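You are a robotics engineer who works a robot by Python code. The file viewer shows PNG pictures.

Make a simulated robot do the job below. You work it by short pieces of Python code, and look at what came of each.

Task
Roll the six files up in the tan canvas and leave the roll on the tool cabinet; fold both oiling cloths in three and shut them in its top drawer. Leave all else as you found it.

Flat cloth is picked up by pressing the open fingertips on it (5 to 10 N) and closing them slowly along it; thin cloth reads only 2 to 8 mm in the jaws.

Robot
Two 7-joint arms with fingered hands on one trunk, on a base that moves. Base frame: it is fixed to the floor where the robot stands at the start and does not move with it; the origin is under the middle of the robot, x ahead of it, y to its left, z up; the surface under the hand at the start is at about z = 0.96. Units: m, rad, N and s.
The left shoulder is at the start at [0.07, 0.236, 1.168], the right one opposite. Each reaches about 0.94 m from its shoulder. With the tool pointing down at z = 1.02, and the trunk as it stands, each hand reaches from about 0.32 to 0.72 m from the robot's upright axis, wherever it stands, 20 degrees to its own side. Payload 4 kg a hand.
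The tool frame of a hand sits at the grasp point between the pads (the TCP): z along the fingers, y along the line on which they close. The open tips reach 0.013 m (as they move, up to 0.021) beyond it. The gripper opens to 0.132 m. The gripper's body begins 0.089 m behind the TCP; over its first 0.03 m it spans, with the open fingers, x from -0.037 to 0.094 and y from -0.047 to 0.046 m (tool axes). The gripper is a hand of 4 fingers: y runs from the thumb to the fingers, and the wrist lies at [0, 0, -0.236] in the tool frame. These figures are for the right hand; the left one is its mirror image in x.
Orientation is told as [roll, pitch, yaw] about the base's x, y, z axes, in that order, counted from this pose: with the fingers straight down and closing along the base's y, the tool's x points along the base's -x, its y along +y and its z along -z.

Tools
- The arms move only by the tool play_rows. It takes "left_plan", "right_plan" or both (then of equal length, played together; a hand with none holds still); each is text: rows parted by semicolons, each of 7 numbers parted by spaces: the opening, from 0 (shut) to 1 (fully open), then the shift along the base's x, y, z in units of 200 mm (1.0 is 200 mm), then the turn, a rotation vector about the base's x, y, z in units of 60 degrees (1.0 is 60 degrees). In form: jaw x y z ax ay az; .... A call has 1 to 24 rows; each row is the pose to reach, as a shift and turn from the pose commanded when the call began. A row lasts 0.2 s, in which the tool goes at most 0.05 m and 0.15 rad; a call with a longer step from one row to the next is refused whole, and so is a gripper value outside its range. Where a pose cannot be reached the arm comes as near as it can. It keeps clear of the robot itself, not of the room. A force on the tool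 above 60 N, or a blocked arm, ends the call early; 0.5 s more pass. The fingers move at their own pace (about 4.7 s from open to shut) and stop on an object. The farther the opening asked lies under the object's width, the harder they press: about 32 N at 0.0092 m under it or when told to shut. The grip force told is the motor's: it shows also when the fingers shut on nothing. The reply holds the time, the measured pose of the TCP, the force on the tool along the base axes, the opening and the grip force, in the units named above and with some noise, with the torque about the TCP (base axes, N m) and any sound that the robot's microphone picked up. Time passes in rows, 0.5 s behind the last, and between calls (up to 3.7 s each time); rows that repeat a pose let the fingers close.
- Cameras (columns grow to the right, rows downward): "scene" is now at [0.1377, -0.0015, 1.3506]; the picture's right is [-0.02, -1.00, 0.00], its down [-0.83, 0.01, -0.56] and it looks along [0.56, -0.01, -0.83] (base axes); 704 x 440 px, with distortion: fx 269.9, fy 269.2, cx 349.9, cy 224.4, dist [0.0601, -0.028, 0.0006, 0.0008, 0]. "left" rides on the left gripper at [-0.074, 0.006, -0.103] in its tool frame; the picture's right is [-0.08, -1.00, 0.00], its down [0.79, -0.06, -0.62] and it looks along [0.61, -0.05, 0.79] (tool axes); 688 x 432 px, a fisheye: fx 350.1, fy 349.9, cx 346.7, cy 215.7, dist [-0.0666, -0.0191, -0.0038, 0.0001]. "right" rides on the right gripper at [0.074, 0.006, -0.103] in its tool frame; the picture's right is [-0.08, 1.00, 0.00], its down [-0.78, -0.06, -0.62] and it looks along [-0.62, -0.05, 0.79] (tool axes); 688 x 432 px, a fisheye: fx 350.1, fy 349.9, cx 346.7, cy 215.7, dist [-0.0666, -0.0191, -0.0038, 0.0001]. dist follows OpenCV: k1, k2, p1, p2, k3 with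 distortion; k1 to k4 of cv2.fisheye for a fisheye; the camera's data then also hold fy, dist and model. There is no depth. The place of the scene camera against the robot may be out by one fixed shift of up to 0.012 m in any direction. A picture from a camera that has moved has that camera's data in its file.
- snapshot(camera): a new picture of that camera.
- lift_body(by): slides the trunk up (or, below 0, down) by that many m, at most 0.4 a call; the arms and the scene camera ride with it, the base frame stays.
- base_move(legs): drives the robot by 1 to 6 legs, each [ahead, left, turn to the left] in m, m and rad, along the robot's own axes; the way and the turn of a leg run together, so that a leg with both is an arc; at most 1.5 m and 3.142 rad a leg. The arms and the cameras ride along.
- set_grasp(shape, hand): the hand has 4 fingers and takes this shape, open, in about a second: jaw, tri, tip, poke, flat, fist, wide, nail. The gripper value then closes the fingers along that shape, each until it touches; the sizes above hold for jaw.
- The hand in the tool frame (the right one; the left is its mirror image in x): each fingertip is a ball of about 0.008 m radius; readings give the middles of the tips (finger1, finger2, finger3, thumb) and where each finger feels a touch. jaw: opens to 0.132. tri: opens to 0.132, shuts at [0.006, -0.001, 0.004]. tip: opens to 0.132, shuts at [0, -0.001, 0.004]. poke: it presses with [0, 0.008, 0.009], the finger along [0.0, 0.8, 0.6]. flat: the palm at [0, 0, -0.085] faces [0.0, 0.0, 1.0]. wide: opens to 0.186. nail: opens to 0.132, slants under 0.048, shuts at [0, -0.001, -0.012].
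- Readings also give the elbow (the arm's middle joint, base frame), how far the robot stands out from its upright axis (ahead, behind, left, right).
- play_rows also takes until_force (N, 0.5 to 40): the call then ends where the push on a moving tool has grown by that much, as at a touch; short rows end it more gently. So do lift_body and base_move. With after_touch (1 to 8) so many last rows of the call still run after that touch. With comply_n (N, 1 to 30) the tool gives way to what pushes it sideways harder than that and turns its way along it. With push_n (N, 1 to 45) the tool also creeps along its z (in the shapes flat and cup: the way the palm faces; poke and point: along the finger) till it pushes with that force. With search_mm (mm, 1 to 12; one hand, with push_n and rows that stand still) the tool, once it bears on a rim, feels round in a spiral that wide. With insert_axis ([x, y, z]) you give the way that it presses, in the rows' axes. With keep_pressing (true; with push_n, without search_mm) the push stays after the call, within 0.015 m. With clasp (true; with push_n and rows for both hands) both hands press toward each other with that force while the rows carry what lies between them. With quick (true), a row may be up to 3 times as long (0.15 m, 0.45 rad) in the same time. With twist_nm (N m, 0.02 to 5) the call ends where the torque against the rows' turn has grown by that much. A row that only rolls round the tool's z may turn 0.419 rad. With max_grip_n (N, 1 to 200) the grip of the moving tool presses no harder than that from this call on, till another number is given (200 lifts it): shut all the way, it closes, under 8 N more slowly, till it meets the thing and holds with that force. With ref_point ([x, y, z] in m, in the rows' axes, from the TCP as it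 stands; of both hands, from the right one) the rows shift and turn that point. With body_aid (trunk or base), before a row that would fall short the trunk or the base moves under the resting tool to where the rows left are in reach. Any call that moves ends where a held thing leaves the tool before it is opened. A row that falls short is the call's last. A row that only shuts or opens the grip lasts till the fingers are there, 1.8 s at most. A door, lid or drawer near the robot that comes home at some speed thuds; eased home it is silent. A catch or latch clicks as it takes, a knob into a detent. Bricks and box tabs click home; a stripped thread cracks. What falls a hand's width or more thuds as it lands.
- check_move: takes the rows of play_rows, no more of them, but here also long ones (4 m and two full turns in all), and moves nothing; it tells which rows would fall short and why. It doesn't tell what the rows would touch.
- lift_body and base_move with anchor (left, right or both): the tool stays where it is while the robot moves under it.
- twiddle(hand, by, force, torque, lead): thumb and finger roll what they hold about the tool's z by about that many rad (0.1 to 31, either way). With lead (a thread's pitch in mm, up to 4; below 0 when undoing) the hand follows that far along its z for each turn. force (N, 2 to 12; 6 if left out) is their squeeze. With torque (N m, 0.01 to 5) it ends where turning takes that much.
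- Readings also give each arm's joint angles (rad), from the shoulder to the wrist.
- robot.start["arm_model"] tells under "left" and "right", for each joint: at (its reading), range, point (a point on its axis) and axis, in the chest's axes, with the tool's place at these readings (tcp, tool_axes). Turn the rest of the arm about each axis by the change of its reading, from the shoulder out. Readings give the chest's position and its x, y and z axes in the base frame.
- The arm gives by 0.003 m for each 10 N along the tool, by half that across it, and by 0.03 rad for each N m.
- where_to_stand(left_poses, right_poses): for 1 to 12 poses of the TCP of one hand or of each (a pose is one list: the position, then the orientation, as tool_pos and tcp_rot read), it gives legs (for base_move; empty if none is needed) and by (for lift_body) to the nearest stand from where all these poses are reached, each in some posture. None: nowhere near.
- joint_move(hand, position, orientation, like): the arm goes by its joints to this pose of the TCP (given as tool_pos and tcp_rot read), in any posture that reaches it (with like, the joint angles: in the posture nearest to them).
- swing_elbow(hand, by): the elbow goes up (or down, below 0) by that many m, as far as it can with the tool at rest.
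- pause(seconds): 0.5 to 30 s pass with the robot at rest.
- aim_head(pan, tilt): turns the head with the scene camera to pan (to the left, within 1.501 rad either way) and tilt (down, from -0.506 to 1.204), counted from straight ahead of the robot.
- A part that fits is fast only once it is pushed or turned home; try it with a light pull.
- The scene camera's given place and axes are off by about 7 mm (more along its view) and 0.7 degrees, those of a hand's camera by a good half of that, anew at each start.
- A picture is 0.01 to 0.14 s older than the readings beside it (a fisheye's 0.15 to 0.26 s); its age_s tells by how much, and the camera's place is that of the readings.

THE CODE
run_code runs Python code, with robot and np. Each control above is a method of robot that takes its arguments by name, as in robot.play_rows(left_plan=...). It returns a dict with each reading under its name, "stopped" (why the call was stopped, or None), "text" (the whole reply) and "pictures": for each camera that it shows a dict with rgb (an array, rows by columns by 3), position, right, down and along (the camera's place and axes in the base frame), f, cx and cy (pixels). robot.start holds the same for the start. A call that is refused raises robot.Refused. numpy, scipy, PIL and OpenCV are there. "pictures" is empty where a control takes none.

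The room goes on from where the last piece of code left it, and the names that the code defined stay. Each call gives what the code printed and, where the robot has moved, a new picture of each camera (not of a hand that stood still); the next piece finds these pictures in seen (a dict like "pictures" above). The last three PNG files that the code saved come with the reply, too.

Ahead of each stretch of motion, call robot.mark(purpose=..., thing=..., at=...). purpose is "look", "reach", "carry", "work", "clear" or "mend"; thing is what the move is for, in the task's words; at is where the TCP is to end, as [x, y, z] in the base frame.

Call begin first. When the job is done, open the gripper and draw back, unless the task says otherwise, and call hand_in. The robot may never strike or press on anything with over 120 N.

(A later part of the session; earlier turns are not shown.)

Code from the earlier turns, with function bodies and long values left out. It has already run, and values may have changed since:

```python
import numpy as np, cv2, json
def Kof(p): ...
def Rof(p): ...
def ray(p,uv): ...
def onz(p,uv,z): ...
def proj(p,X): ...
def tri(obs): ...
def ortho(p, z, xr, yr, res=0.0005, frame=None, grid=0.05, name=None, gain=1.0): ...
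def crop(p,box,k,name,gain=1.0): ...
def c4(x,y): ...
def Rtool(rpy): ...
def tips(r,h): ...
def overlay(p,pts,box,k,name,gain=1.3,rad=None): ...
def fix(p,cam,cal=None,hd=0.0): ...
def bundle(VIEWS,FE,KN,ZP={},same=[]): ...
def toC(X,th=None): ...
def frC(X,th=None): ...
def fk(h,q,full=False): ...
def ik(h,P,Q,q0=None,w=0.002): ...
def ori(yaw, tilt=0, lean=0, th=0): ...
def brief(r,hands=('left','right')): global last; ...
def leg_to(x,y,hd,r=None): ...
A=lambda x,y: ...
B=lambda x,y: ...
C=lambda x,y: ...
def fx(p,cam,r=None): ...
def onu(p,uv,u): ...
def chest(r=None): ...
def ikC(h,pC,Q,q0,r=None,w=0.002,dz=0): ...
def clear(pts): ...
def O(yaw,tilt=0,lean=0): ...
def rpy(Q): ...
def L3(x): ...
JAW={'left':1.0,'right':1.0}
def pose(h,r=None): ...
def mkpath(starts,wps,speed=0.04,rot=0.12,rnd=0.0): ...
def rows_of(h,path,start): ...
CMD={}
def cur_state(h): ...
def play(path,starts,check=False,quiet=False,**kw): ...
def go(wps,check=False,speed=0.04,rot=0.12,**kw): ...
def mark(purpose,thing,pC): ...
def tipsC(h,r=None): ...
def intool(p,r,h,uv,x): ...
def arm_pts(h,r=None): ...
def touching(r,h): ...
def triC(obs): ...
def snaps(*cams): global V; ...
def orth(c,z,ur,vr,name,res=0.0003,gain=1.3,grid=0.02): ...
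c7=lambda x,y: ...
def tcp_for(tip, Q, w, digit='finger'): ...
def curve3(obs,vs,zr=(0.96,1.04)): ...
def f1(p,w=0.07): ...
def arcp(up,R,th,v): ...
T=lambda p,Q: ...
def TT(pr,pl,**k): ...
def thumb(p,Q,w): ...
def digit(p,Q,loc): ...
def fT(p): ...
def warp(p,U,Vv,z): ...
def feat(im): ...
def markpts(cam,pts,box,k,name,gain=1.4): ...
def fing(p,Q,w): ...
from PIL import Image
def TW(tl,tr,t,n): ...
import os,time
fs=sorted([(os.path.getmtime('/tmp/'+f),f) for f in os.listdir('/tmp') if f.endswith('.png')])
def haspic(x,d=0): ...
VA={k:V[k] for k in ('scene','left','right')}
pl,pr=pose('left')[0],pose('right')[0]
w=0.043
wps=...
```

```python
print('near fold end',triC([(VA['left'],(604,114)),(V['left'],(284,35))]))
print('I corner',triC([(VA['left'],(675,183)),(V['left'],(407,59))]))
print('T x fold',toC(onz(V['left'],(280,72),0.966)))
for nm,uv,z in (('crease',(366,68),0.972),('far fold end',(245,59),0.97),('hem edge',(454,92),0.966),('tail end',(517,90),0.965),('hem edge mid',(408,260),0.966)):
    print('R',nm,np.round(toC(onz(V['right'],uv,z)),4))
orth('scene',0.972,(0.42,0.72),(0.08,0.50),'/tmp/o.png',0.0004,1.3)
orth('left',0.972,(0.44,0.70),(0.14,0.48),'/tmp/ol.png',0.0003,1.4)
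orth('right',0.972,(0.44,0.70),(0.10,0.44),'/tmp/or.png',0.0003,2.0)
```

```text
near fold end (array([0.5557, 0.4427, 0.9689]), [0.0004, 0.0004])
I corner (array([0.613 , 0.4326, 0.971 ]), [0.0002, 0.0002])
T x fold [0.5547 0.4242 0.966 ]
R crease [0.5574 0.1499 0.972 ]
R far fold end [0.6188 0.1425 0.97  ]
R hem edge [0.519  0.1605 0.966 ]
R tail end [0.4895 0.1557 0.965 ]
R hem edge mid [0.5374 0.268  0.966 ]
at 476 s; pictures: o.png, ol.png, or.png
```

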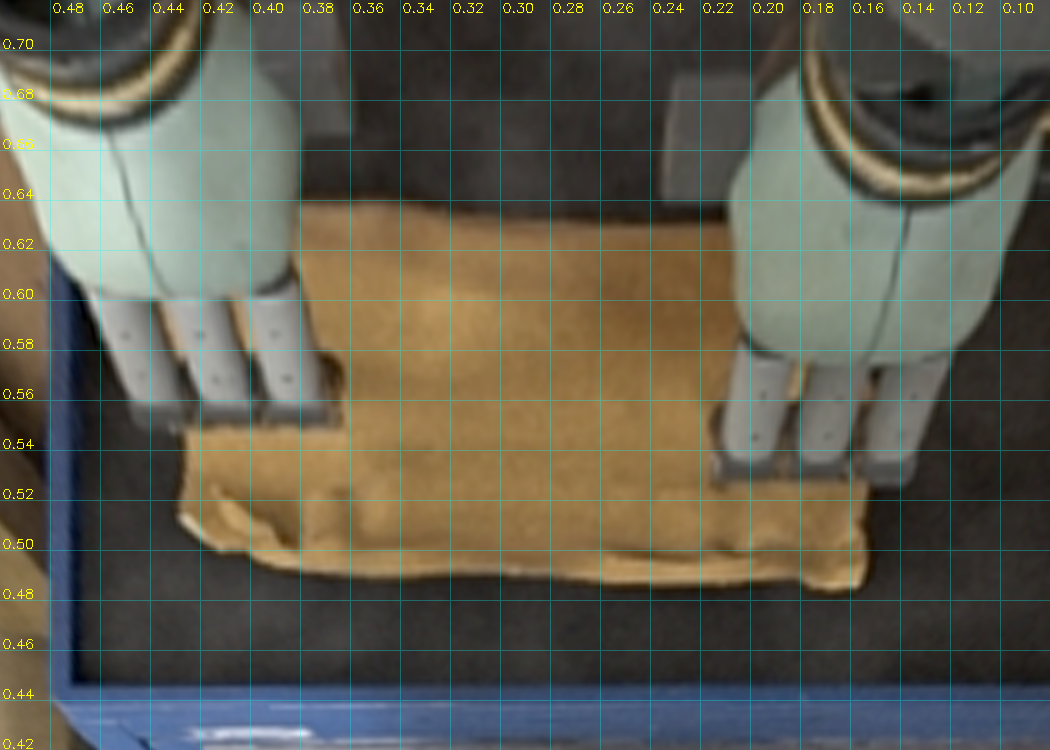

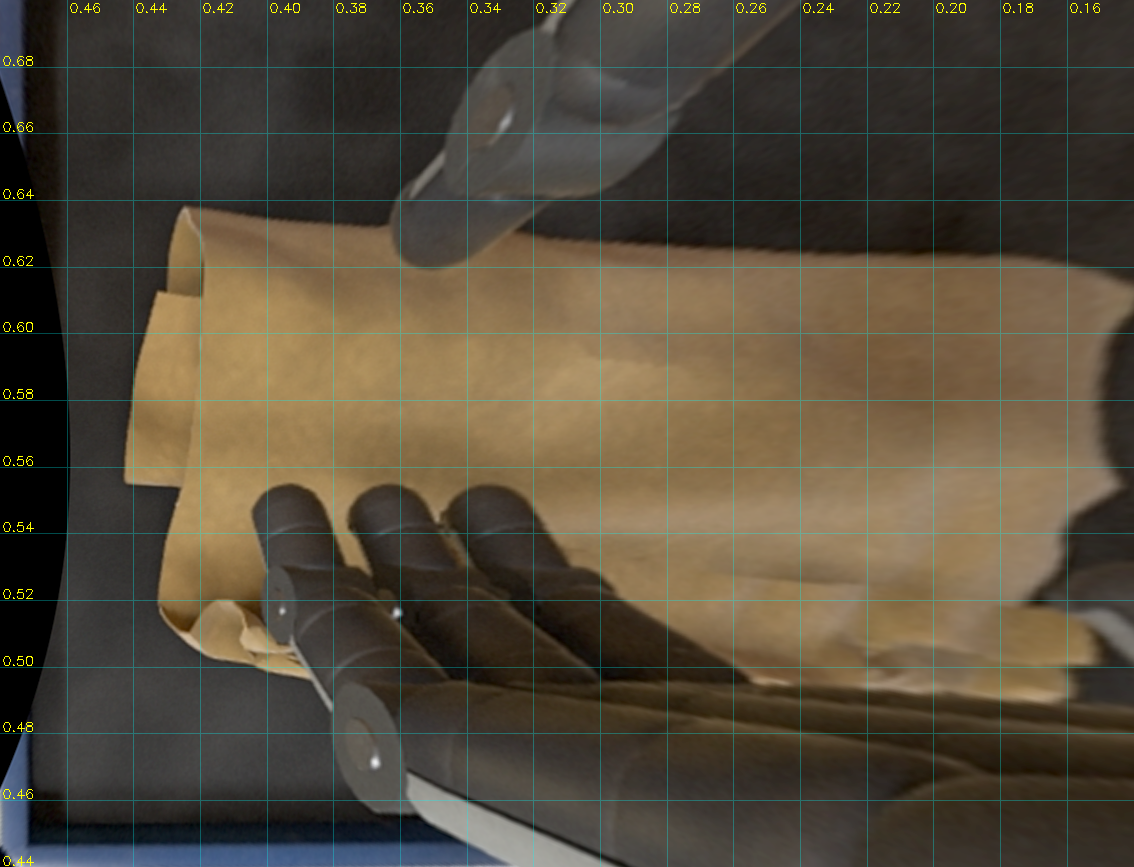

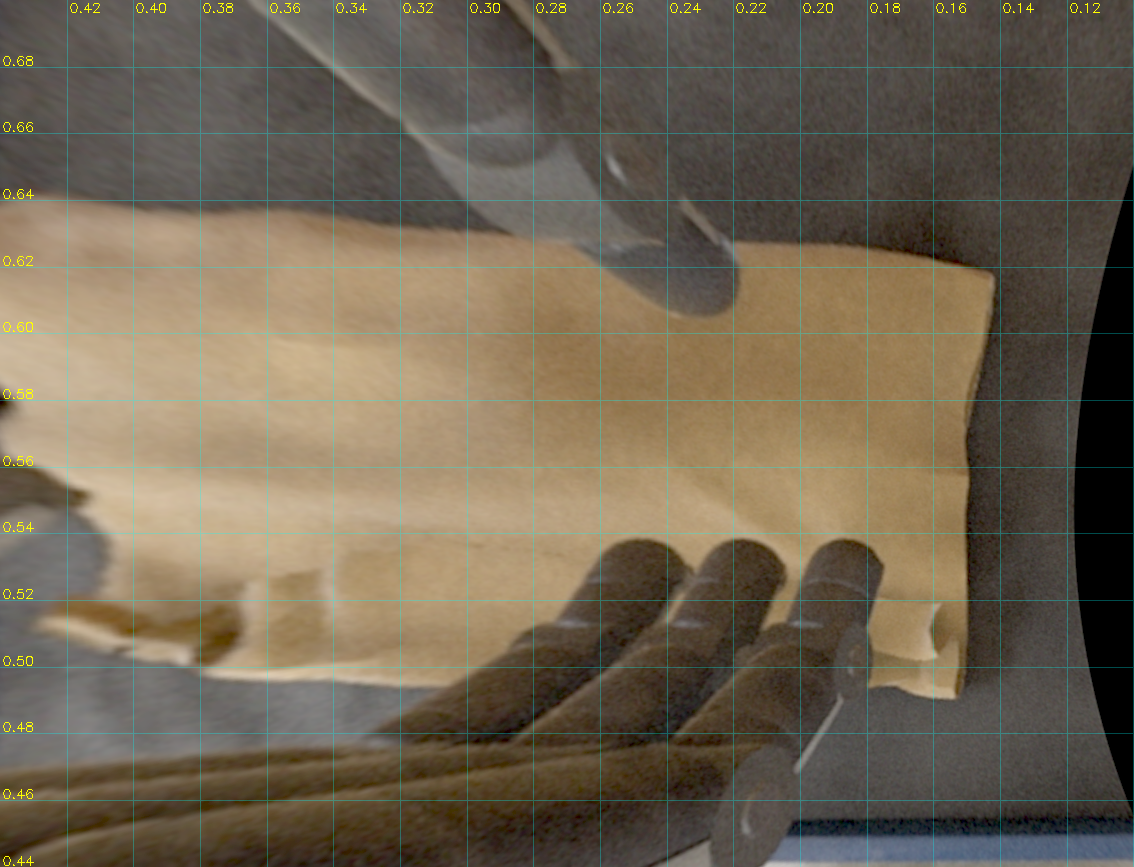

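```python
w=0.046
wps=[dict(left=(np.array([0.571,0.386,1.000]),O(90,17),w),right=(np.array([0.566,0.196,1.000]),O(90,17),w),n=3),
     dict(left=(np.array([0.571,0.386,0.983]),O(90,17),w),right=(np.array([0.566,0.196,0.983]),O(90,17),w),n=4)]
mark('reach','tan canvas',wps[-1]['left'][0])
r=go(wps,until_force=5)
CMD.clear()
print([l for l in r['text'].split('\n') if 'touch' in l])
snaps('left','right')
for h in ('left','right'):
    print(h, pose(h)[0]); print(np.round(tipsC(h),4))
crop(V['left'],(160,0,560,432),2,'/tmp/l.png',1.3)
crop(V['right'],(130,0,530,432),2,'/tmp/r.png',2.0)
```

```text
t 477.7 stopped: None base [0.1633, 0.235, -0.249] chest z 1.2699
  left C [0.5702 0.3866 0.9829] rot [-0.295, 0.0, 1.317] F [0.4 0.2 1.5] w 0.0462 gf 0.1 q [2.044, 0.478, -2.059, 2.234, -1.15, -0.119, 0.117]
  right C [0.5657 0.1965 0.9835] rot [-0.297, 0.002, 1.316] F [-0.3 -0.6  3.3] w 0.0462 gf 0.1 q [2.023, 0.351, -2.011, 2.192, -1.175, -0.101, 0.222]
   > right_touch: [-, -, -, [-0.0037, -0.0373, 0.0146]]
   > left joints allow a turn about the tool's z of: [3.142, -2.793]
   > right joints allow a turn about the tool's z of: [2.793, -3.316]
   > stops so far: 1, the hardest at 90 N
['right_touch: [-, -, -, [-0.0037, -0.0373, 0.0146]]']
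left [0.5702 0.3866 0.9829]
[[0.5432 0.4092 0.9691]
 [0.5424 0.3867 0.9688]
 [0.5422 0.3631 0.9687]
 [0.6024 0.3866 0.9897]]
right [0.5657 0.1965 0.9835]
[[0.5366 0.1748 0.9705]
 [0.5377 0.1965 0.9698]
 [0.5379 0.2185 0.97  ]
 [0.5989 0.196  0.9908]]
at 478 s; pictures: scene, right, left, l.png, r.png
```

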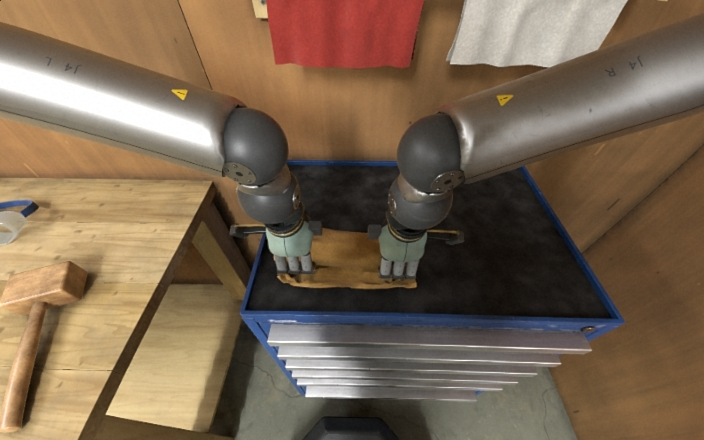

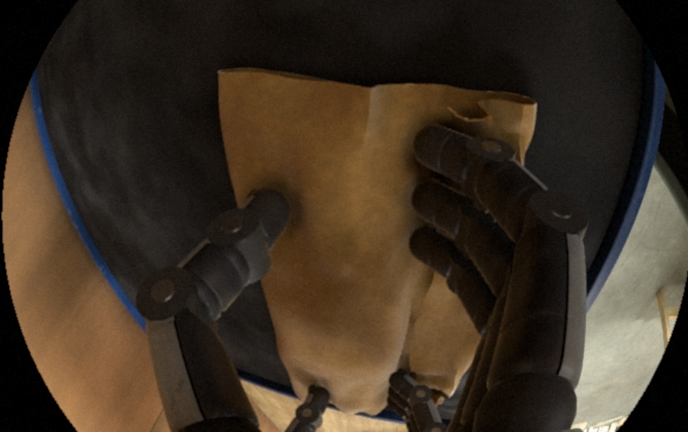

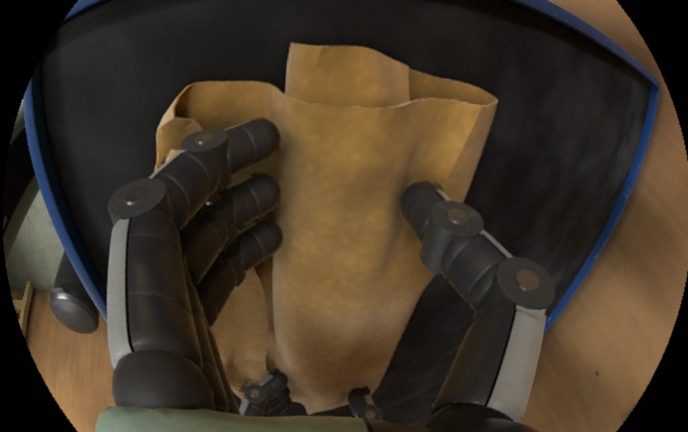

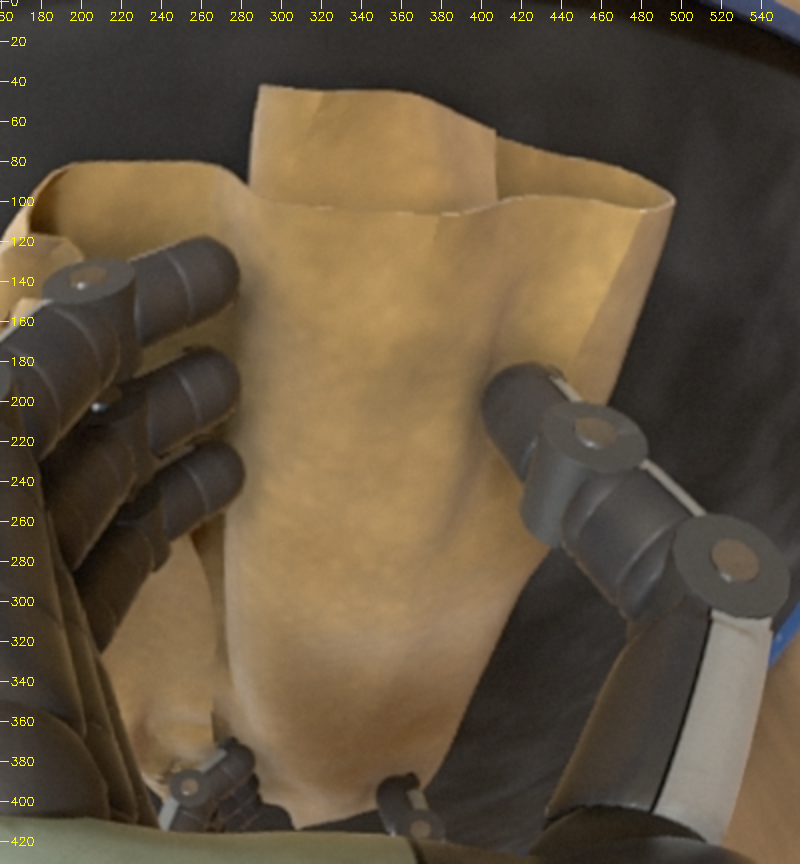

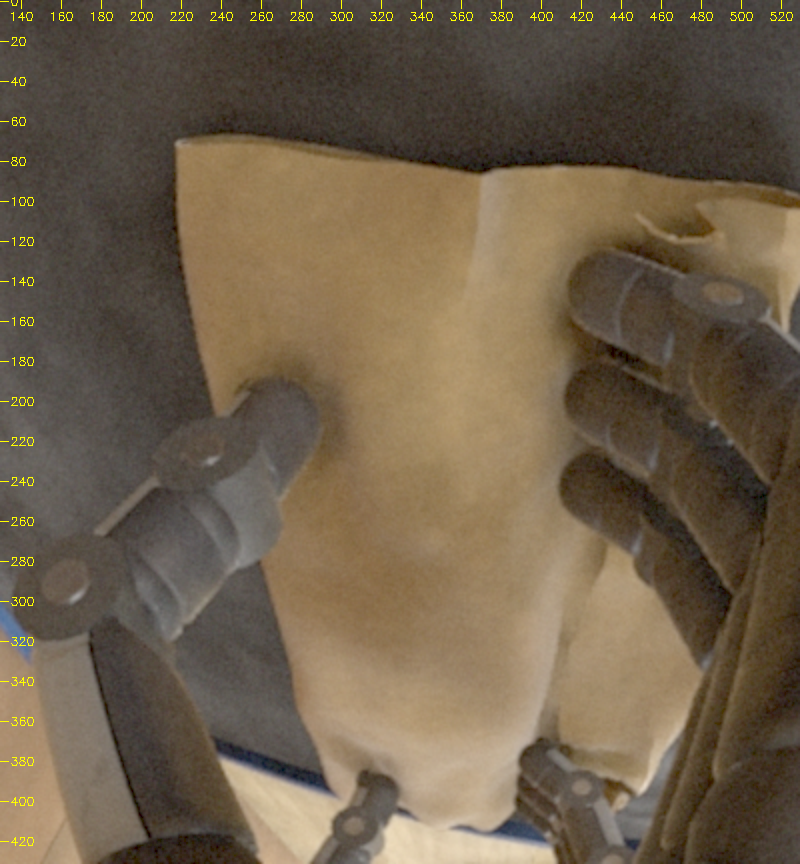

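```python
CMD.clear()
pl,pr=pose('left')[0],pose('right')[0]
Q=O(90,17)
wps=[dict(left=(pl,Q,0.046),right=(pr,Q,0.046),n=3),
     dict(left=(pl,Q,0.0),right=(pr,Q,0.0),n=11),
     dict(left=(pl,Q,0.0),right=(pr,Q,0.0),n=4)]
mark('reach','tan canvas',pl)
r=go(wps,push_n=6,max_grip_n=20)
CMD.clear()
snaps('scene','left','right')
for h in ('left','right'):
    print(h, pose(h)[0]); print(np.round(tipsC(h),4))
crop(V['left'],(160,0,560,432),3,'/tmp/l.png',1.3)
crop(V['right'],(130,0,530,432),3,'/tmp/r.png',2.0)
crop(V['scene'],(240,150,480,330),5,'/tmp/s.png')
```

```text
t 482.6 stopped: None base [0.1633, 0.235, -0.249] chest z 1.27
  left C [0.5697 0.3858 0.9913] rot [-0.295, 0.002, 1.327] F [ 0.8 -0.1 11.6] w 0.0295 gf 20.2 q [2.056, 0.482, -2.044, 2.236, -1.164, -0.098, 0.129]
  right C [0.5655 0.196  0.9857] rot [-0.302, 0.0, 1.318] F [ 0.2 -0.8  6.8] w 0.0264 gf 19.8 q [2.025, 0.354, -2.009, 2.194, -1.176, -0.103, 0.222]
   > left_mean force: [-0.7, 0.19, 9.64]
   > left_touch: [-, -, -, [0.0003, -0.0142, 0.0052]]
   > right_mean force: [-0.53, -0.98, 6.95]
   > right_touch: [-, -, -, [-0.0038, -0.0196, 0.0121]]
   > left joints allow a turn about the tool's z of: [3.142, -2.793]
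   > right joints allow a turn about the tool's z of: [2.793, -3.316]
   > stops so far: 1, the hardest at 90 N
left [0.5697 0.3858 0.9913]
[[0.5536 0.4088 0.9833]
 [0.5521 0.3848 0.9814]
 [0.5508 0.3626 0.981 ]
 [0.5921 0.3859 0.9941]]
right [0.5655 0.196  0.9857]
[[0.5486 0.1731 0.975 ]
 [0.5476 0.1963 0.9754]
 [0.5488 0.2191 0.9749]
 [0.5856 0.1961 0.9897]]
at 483 s; pictures: scene, right, left, l.png, r.png, s.png
```

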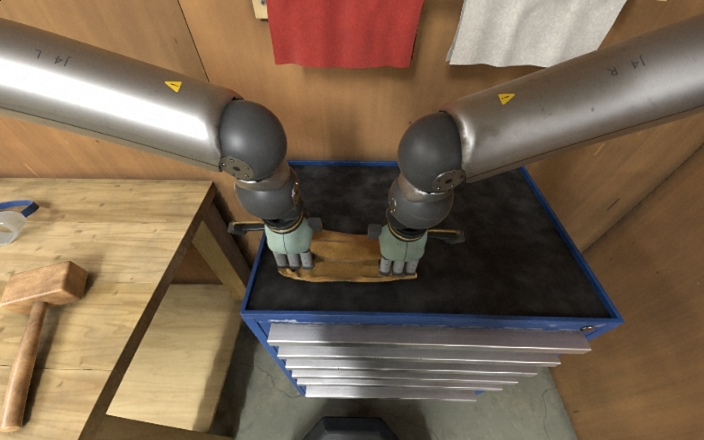

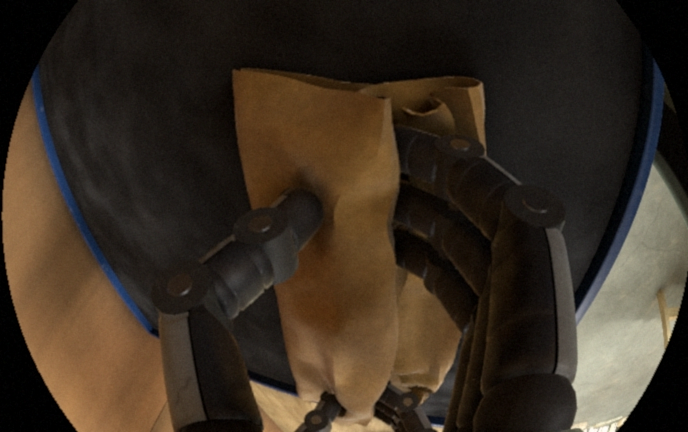

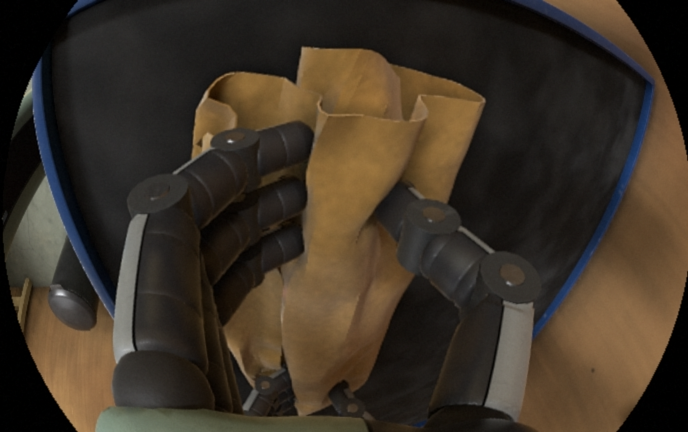

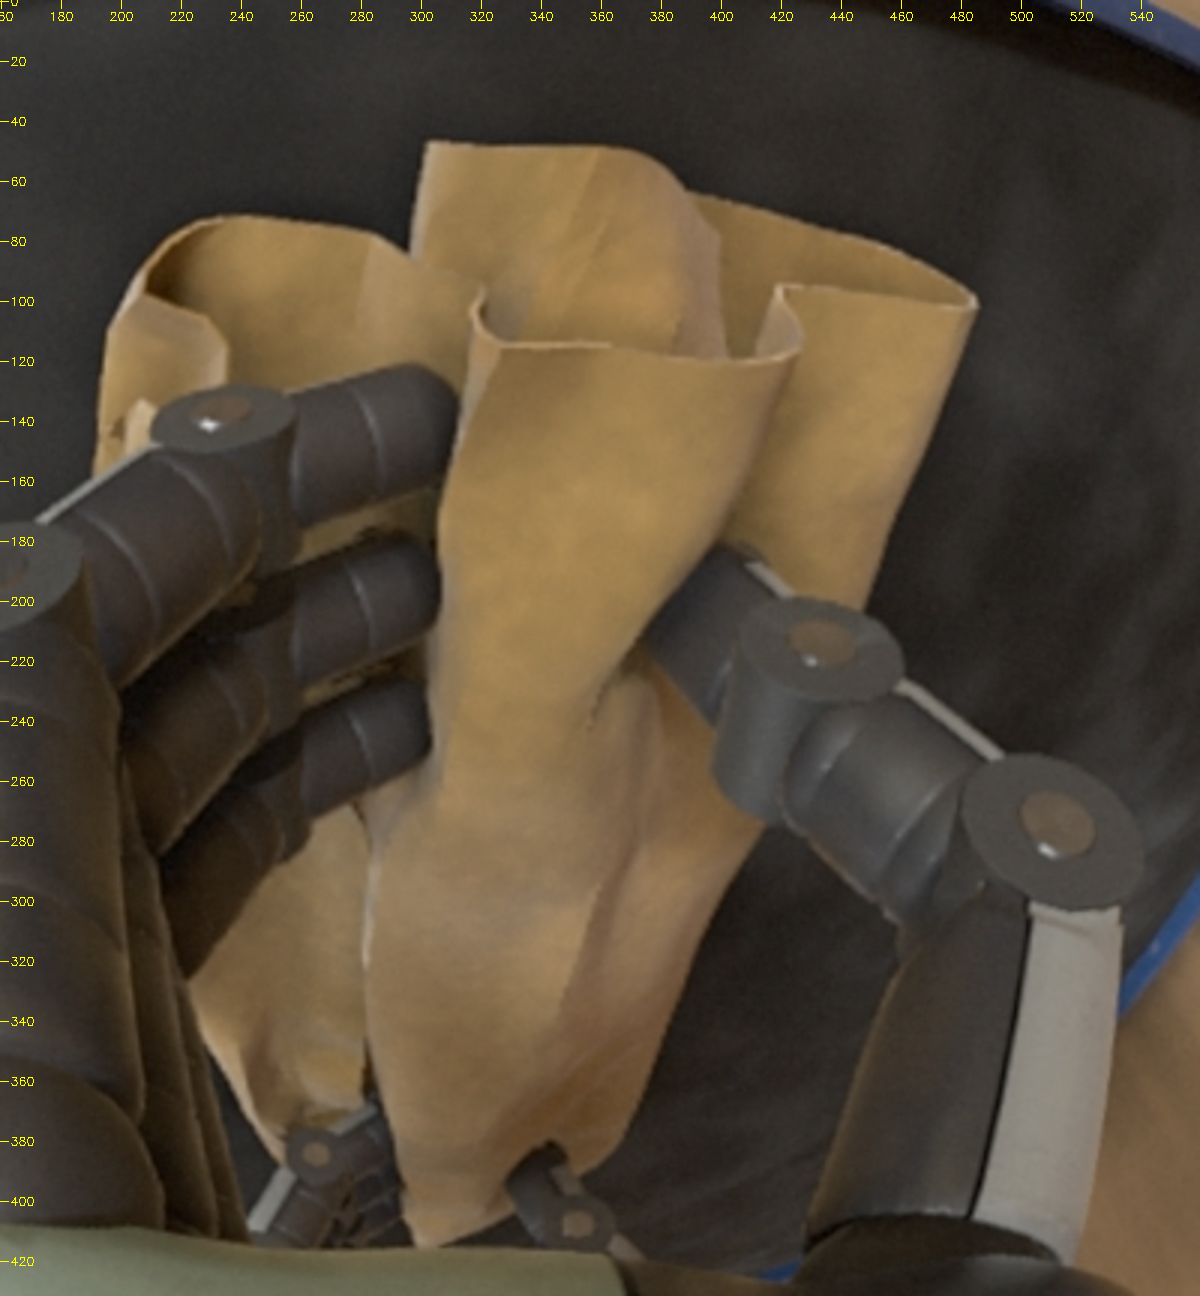

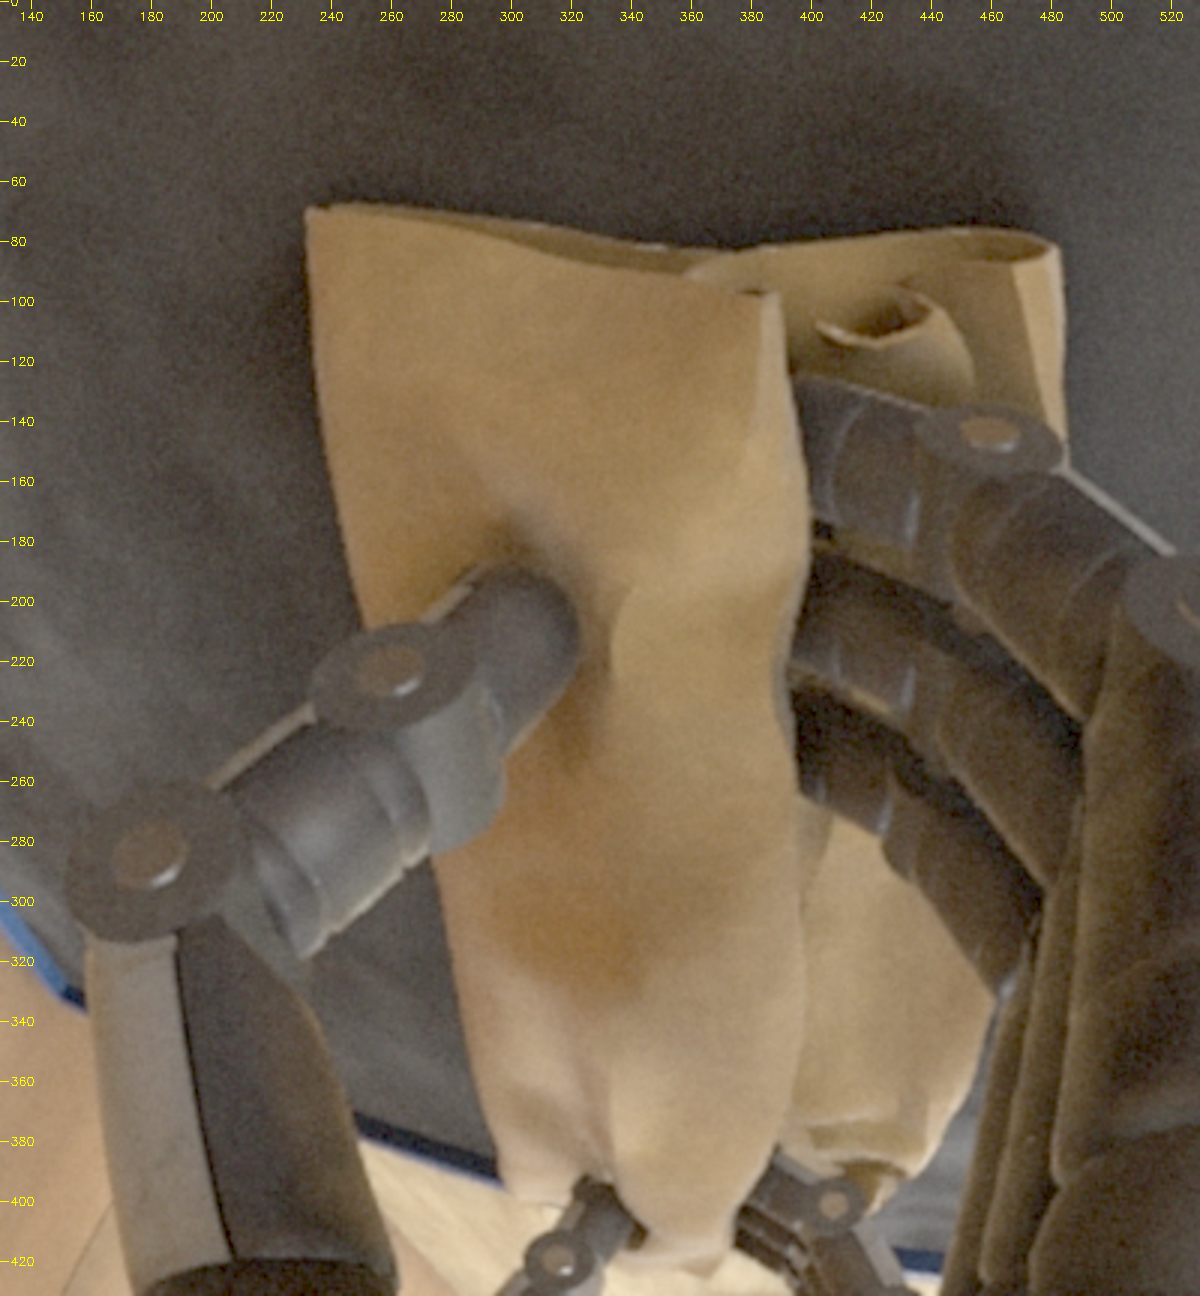

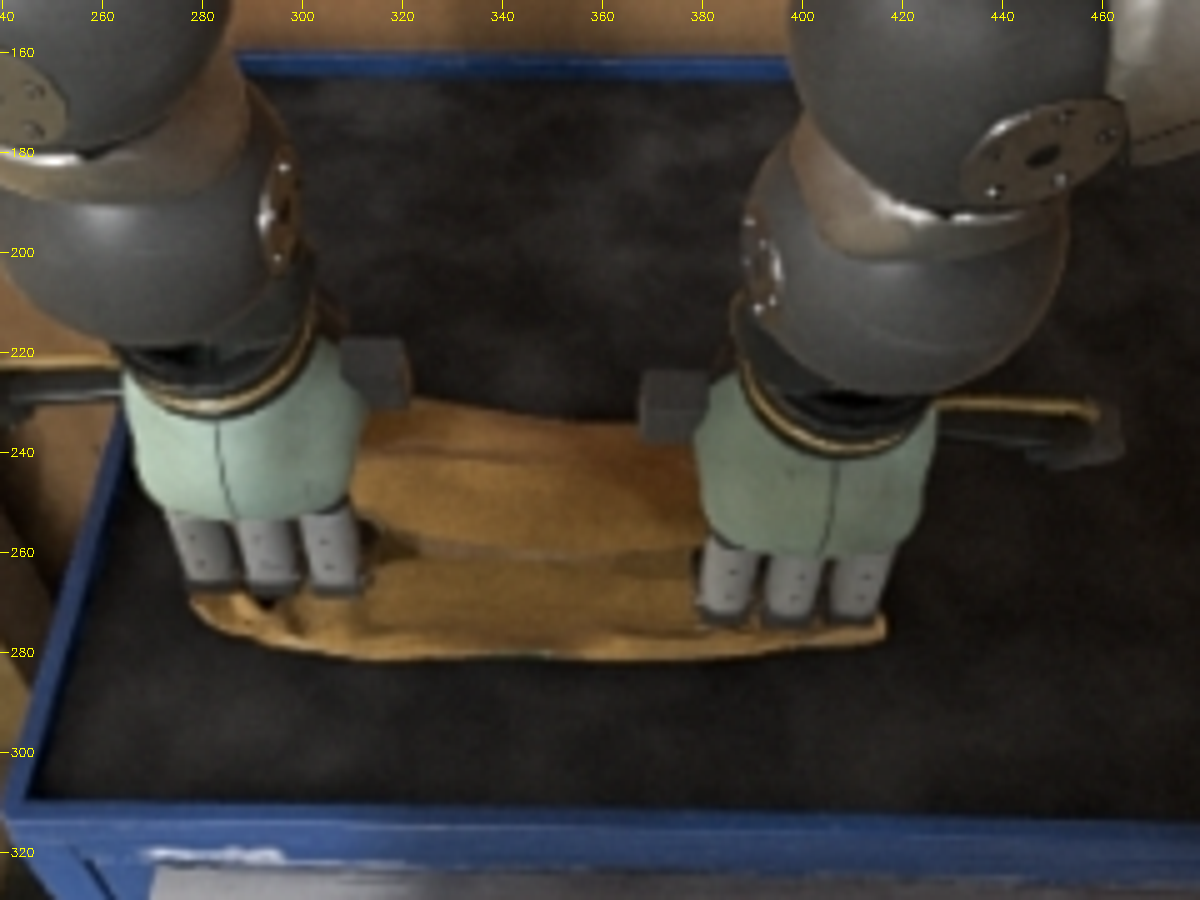

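```python
CMD.clear()
pl,pr=pose('left')[0],pose('right')[0]
wps=[dict(left=(np.array([pl[0]+0.004,pl[1],1.008]),O(90,15),0.0),right=(np.array([pr[0]+0.004,pr[1],1.005]),O(90,15),0.0),n=8),
     dict(left=(np.array([pl[0]+0.004,pl[1],1.008]),O(90,15),0.0),right=(np.array([pr[0]+0.004,pr[1],1.005]),O(90,15),0.0),n=2)]
mark('work','tan canvas',wps[0]['left'][0])
r=go(wps)
snaps('scene','left','right')
for h in ('left','right'):
    print(h, pose(h)[0]); print(np.round(tipsC(h),4))
crop(V['left'],(160,0,560,432),3,'/tmp/l.png',1.3)
crop(V['right'],(130,0,530,432),3,'/tmp/r.png',2.0)
crop(V['scene'],(240,150,480,330),5,'/tmp/s.png')
```

```text
t 485.9 stopped: None base [0.1633, 0.235, -0.249] chest z 1.2699
  left C [0.5731 0.3857 1.0039] rot [-0.266, 0.0, 1.321] F [-0.1 -0.9  0.3] w 0.0028 gf 19.9 q [2.079, 0.49, -2.023, 2.213, -1.176, -0.026, 0.096]
  right C [0.5696 0.1964 1.0026] rot [-0.258, 0.0, 1.325] F [-0.2  0.3  0.1] w 0.0068 gf 16.7 q [2.053, 0.377, -1.979, 2.162, -1.187, -0.007, 0.169]
   > left_mean force: [-0.14, -0.31, 0.35]
   > right_mean force: [-0.22, -0.13, 0.04]
   > left joints allow a turn about the tool's z of: [3.142, -2.967]
   > right joints allow a turn about the tool's z of: [2.793, -3.316]
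   > stops so far: 1, the hardest at 90 N
left [0.5731 0.3857 1.0039]
[[0.5733 0.4085 1.0034]
 [0.5626 0.3857 0.9944]
 [0.568  0.3632 0.9992]
 [0.576  0.3853 1.0047]]
right [0.5696 0.1964 1.0026]
[[0.5661 0.1736 1.0002]
 [0.5589 0.1962 0.994 ]
 [0.5638 0.2197 0.9974]
 [0.5738 0.196  1.0035]]
at 486 s; pictures: scene, right, left, l.png, r.png, s.png
```

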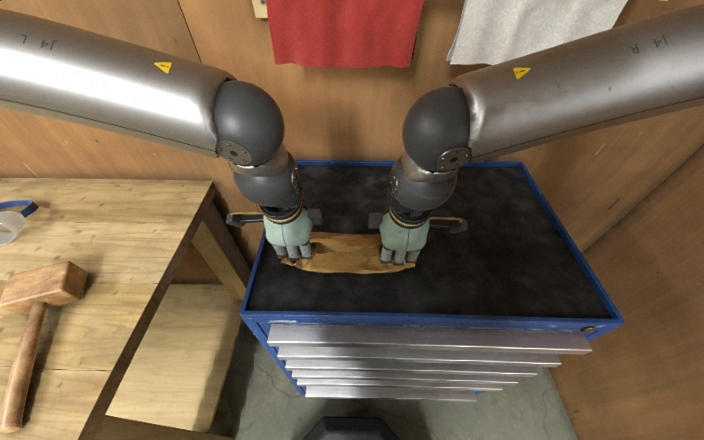

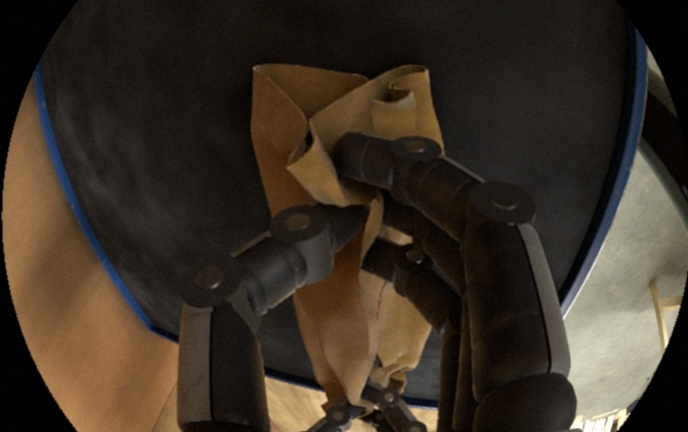

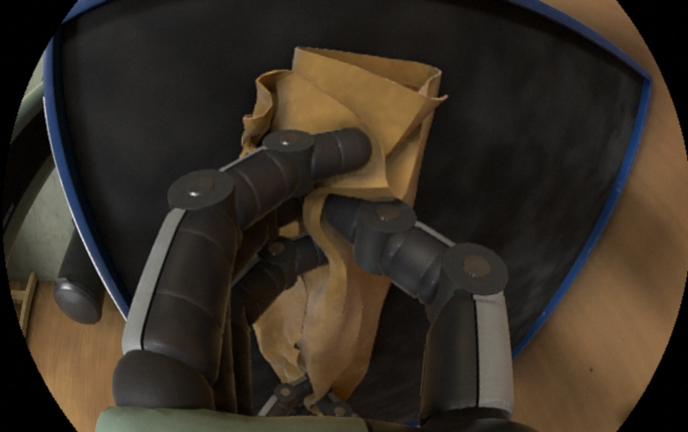

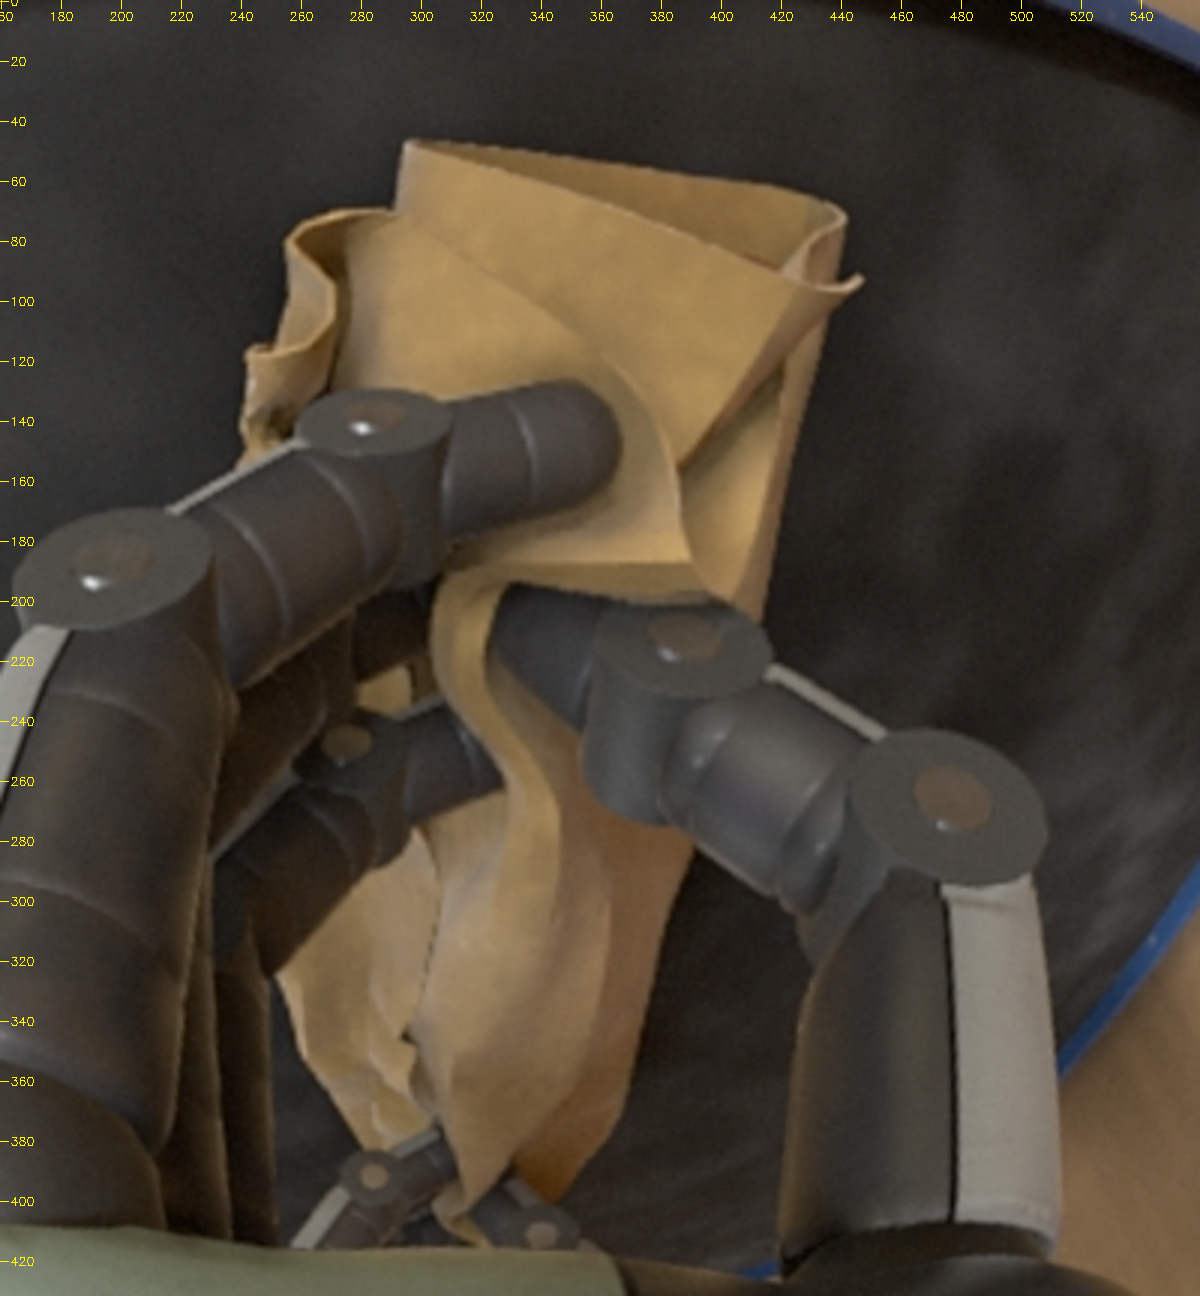

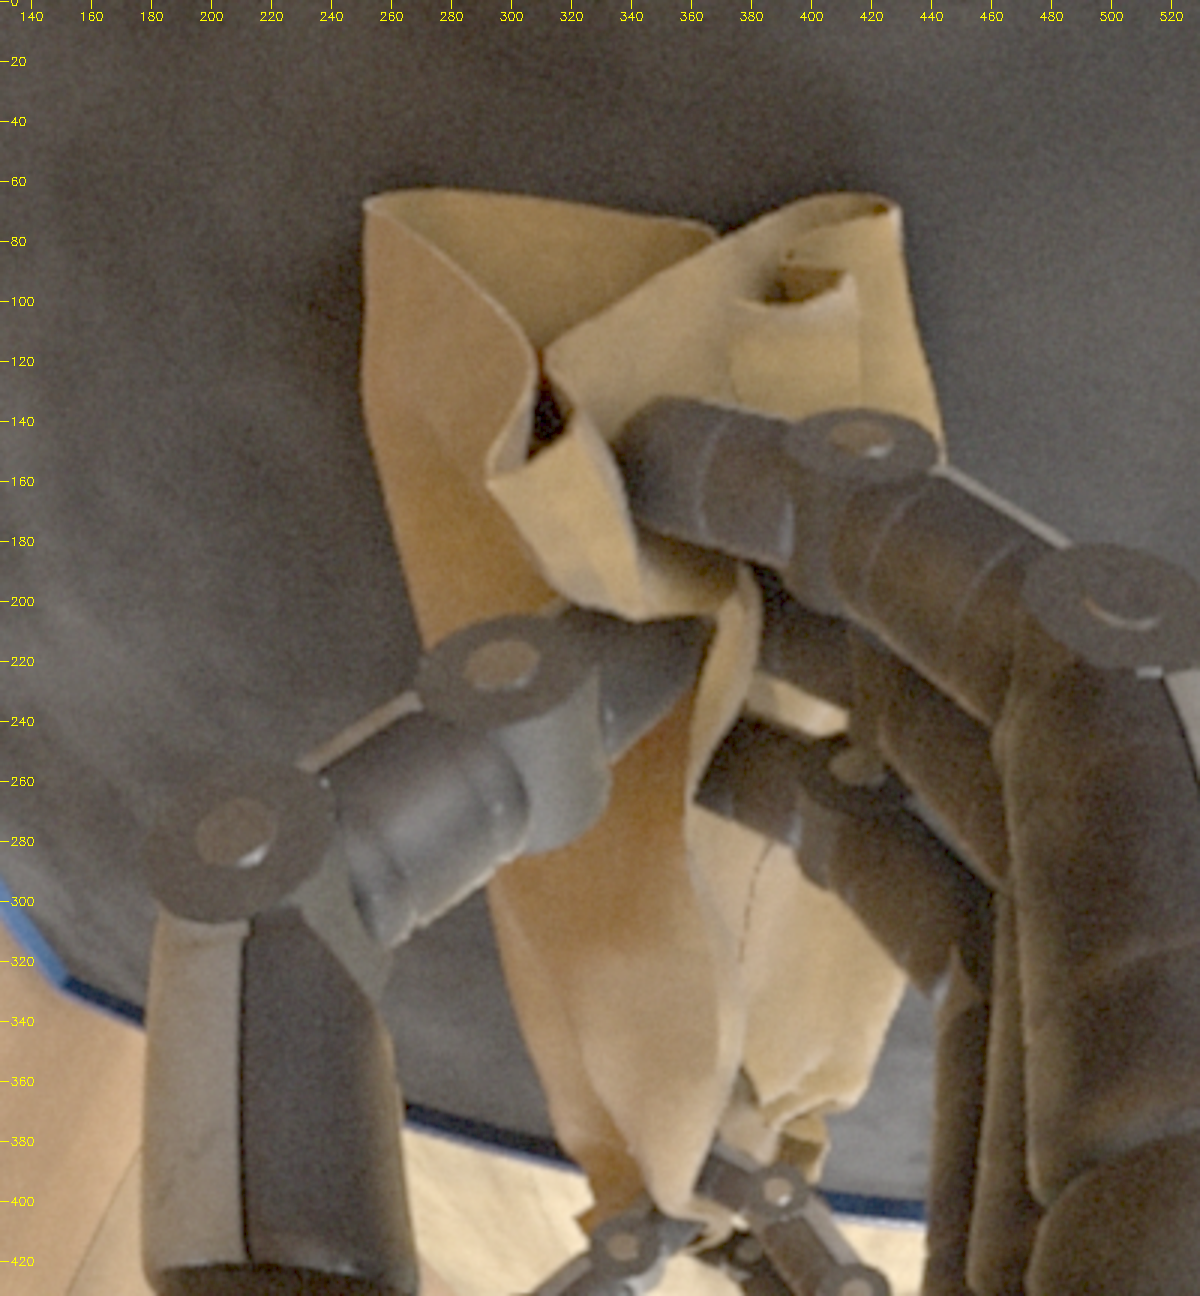

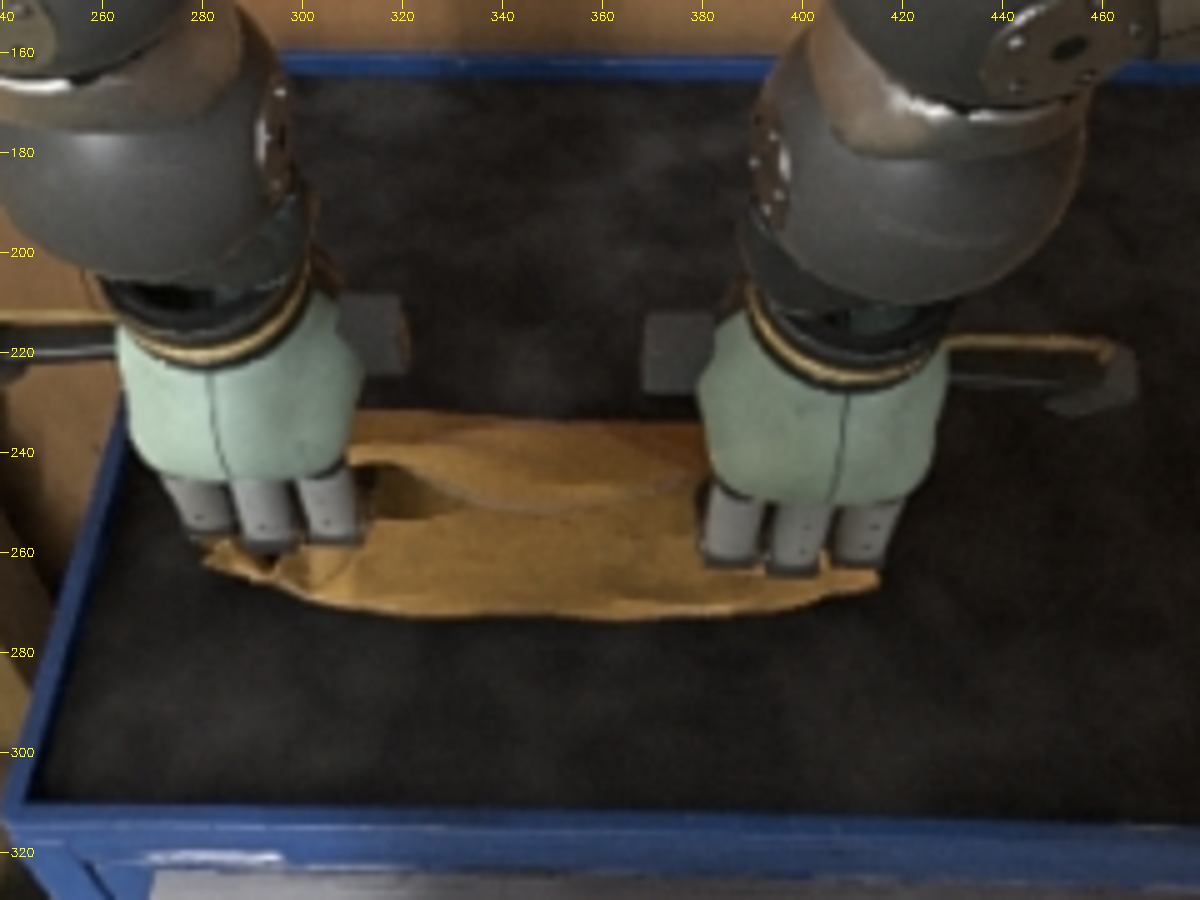

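```python
snaps('scene','left','right')
for h in ('left','right'):
    print(h, pose(h)[0], JAW[h])
imgs=[]
for i in range(6):
    snaps('right'); imgs.append(V['right']['rgb'].astype(float))
P=dict(V['right']); P['rgb']=np.mean(imgs,0).astype(np.uint8)
crop(P,(240,50,450,230),6,'/tmp/r.png',2.2)
crop(V['left'],(235,35,460,230),5,'/tmp/l.png',1.3)
```

```text
left [0.5731 0.3857 1.0039] 0.0
right [0.5696 0.1964 1.0026] 0.0
Traceback (most recent call last):
  File "code202", line 9, in <module>
    crop(V['left'],(235,35,460,230),5,'/tmp/l.png',1.3)
         ~^^^^^^^^
KeyError: 'left'
at 487 s; pictures: r.png
```

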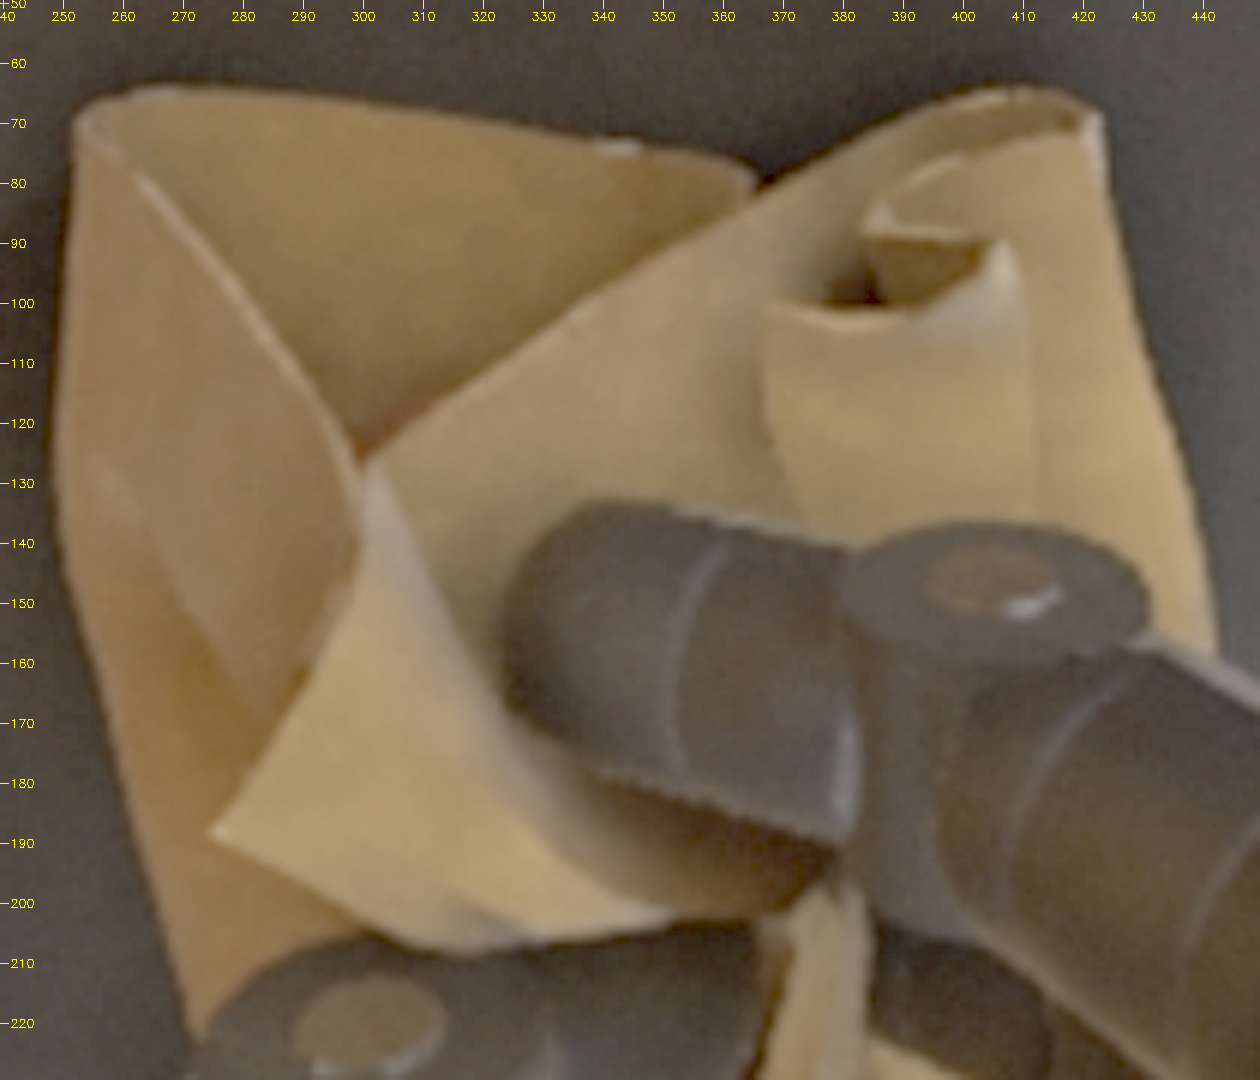

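```python
CMD.clear()
pl,pr=pose('left')[0],pose('right')[0]
a=dict(left=(np.array([0.592,0.387,1.045]),O(90,8),0.0),right=(np.array([0.586,0.195,1.045]),O(90,8),0.0),n=7)
wps=[a,dict(a,n=3)]
mark('work','tan canvas',a['left'][0])
r=go(wps)
snaps('scene','left','right')
crop(V['left'],(160,0,560,432),3,'/tmp/l.png',1.3)
crop(V['right'],(130,0,530,432),3,'/tmp/r.png',2.0)
crop(V['scene'],(240,150,480,330),5,'/tmp/s.png')
```

```text
t 489.2 stopped: None base [0.1633, 0.235, -0.249] chest z 1.2697
  left C [0.5916 0.3861 1.044 ] rot [-0.129, -0.005, 1.314] F [-0.4 -4.  -1.6] w 0.0 gf 19.8 q [2.126, 0.489, -1.979, 2.039, -1.229, 0.241, -0.065]
  right C [0.5863 0.1957 1.0446] rot [-0.136, -0.002, 1.321] F [-0.   3.7 -1.8] w 0.0012 gf 20.1 q [2.103, 0.396, -1.93, 2.012, -1.232, 0.241, 0.023]
   > left_mean force: [-1.27, -3.58, -1.88]
   > right_mean force: [0.81, 3.4, -1.76]
   > left joints allow a turn about the tool's z of: [2.967, -2.967]
   > right joints allow a turn about the tool's z of: [2.967, -3.142]
   > stops so far: 1, the hardest at 90 N
at 489 s; pictures: scene, right, left, l.png, r.png, s.png
```

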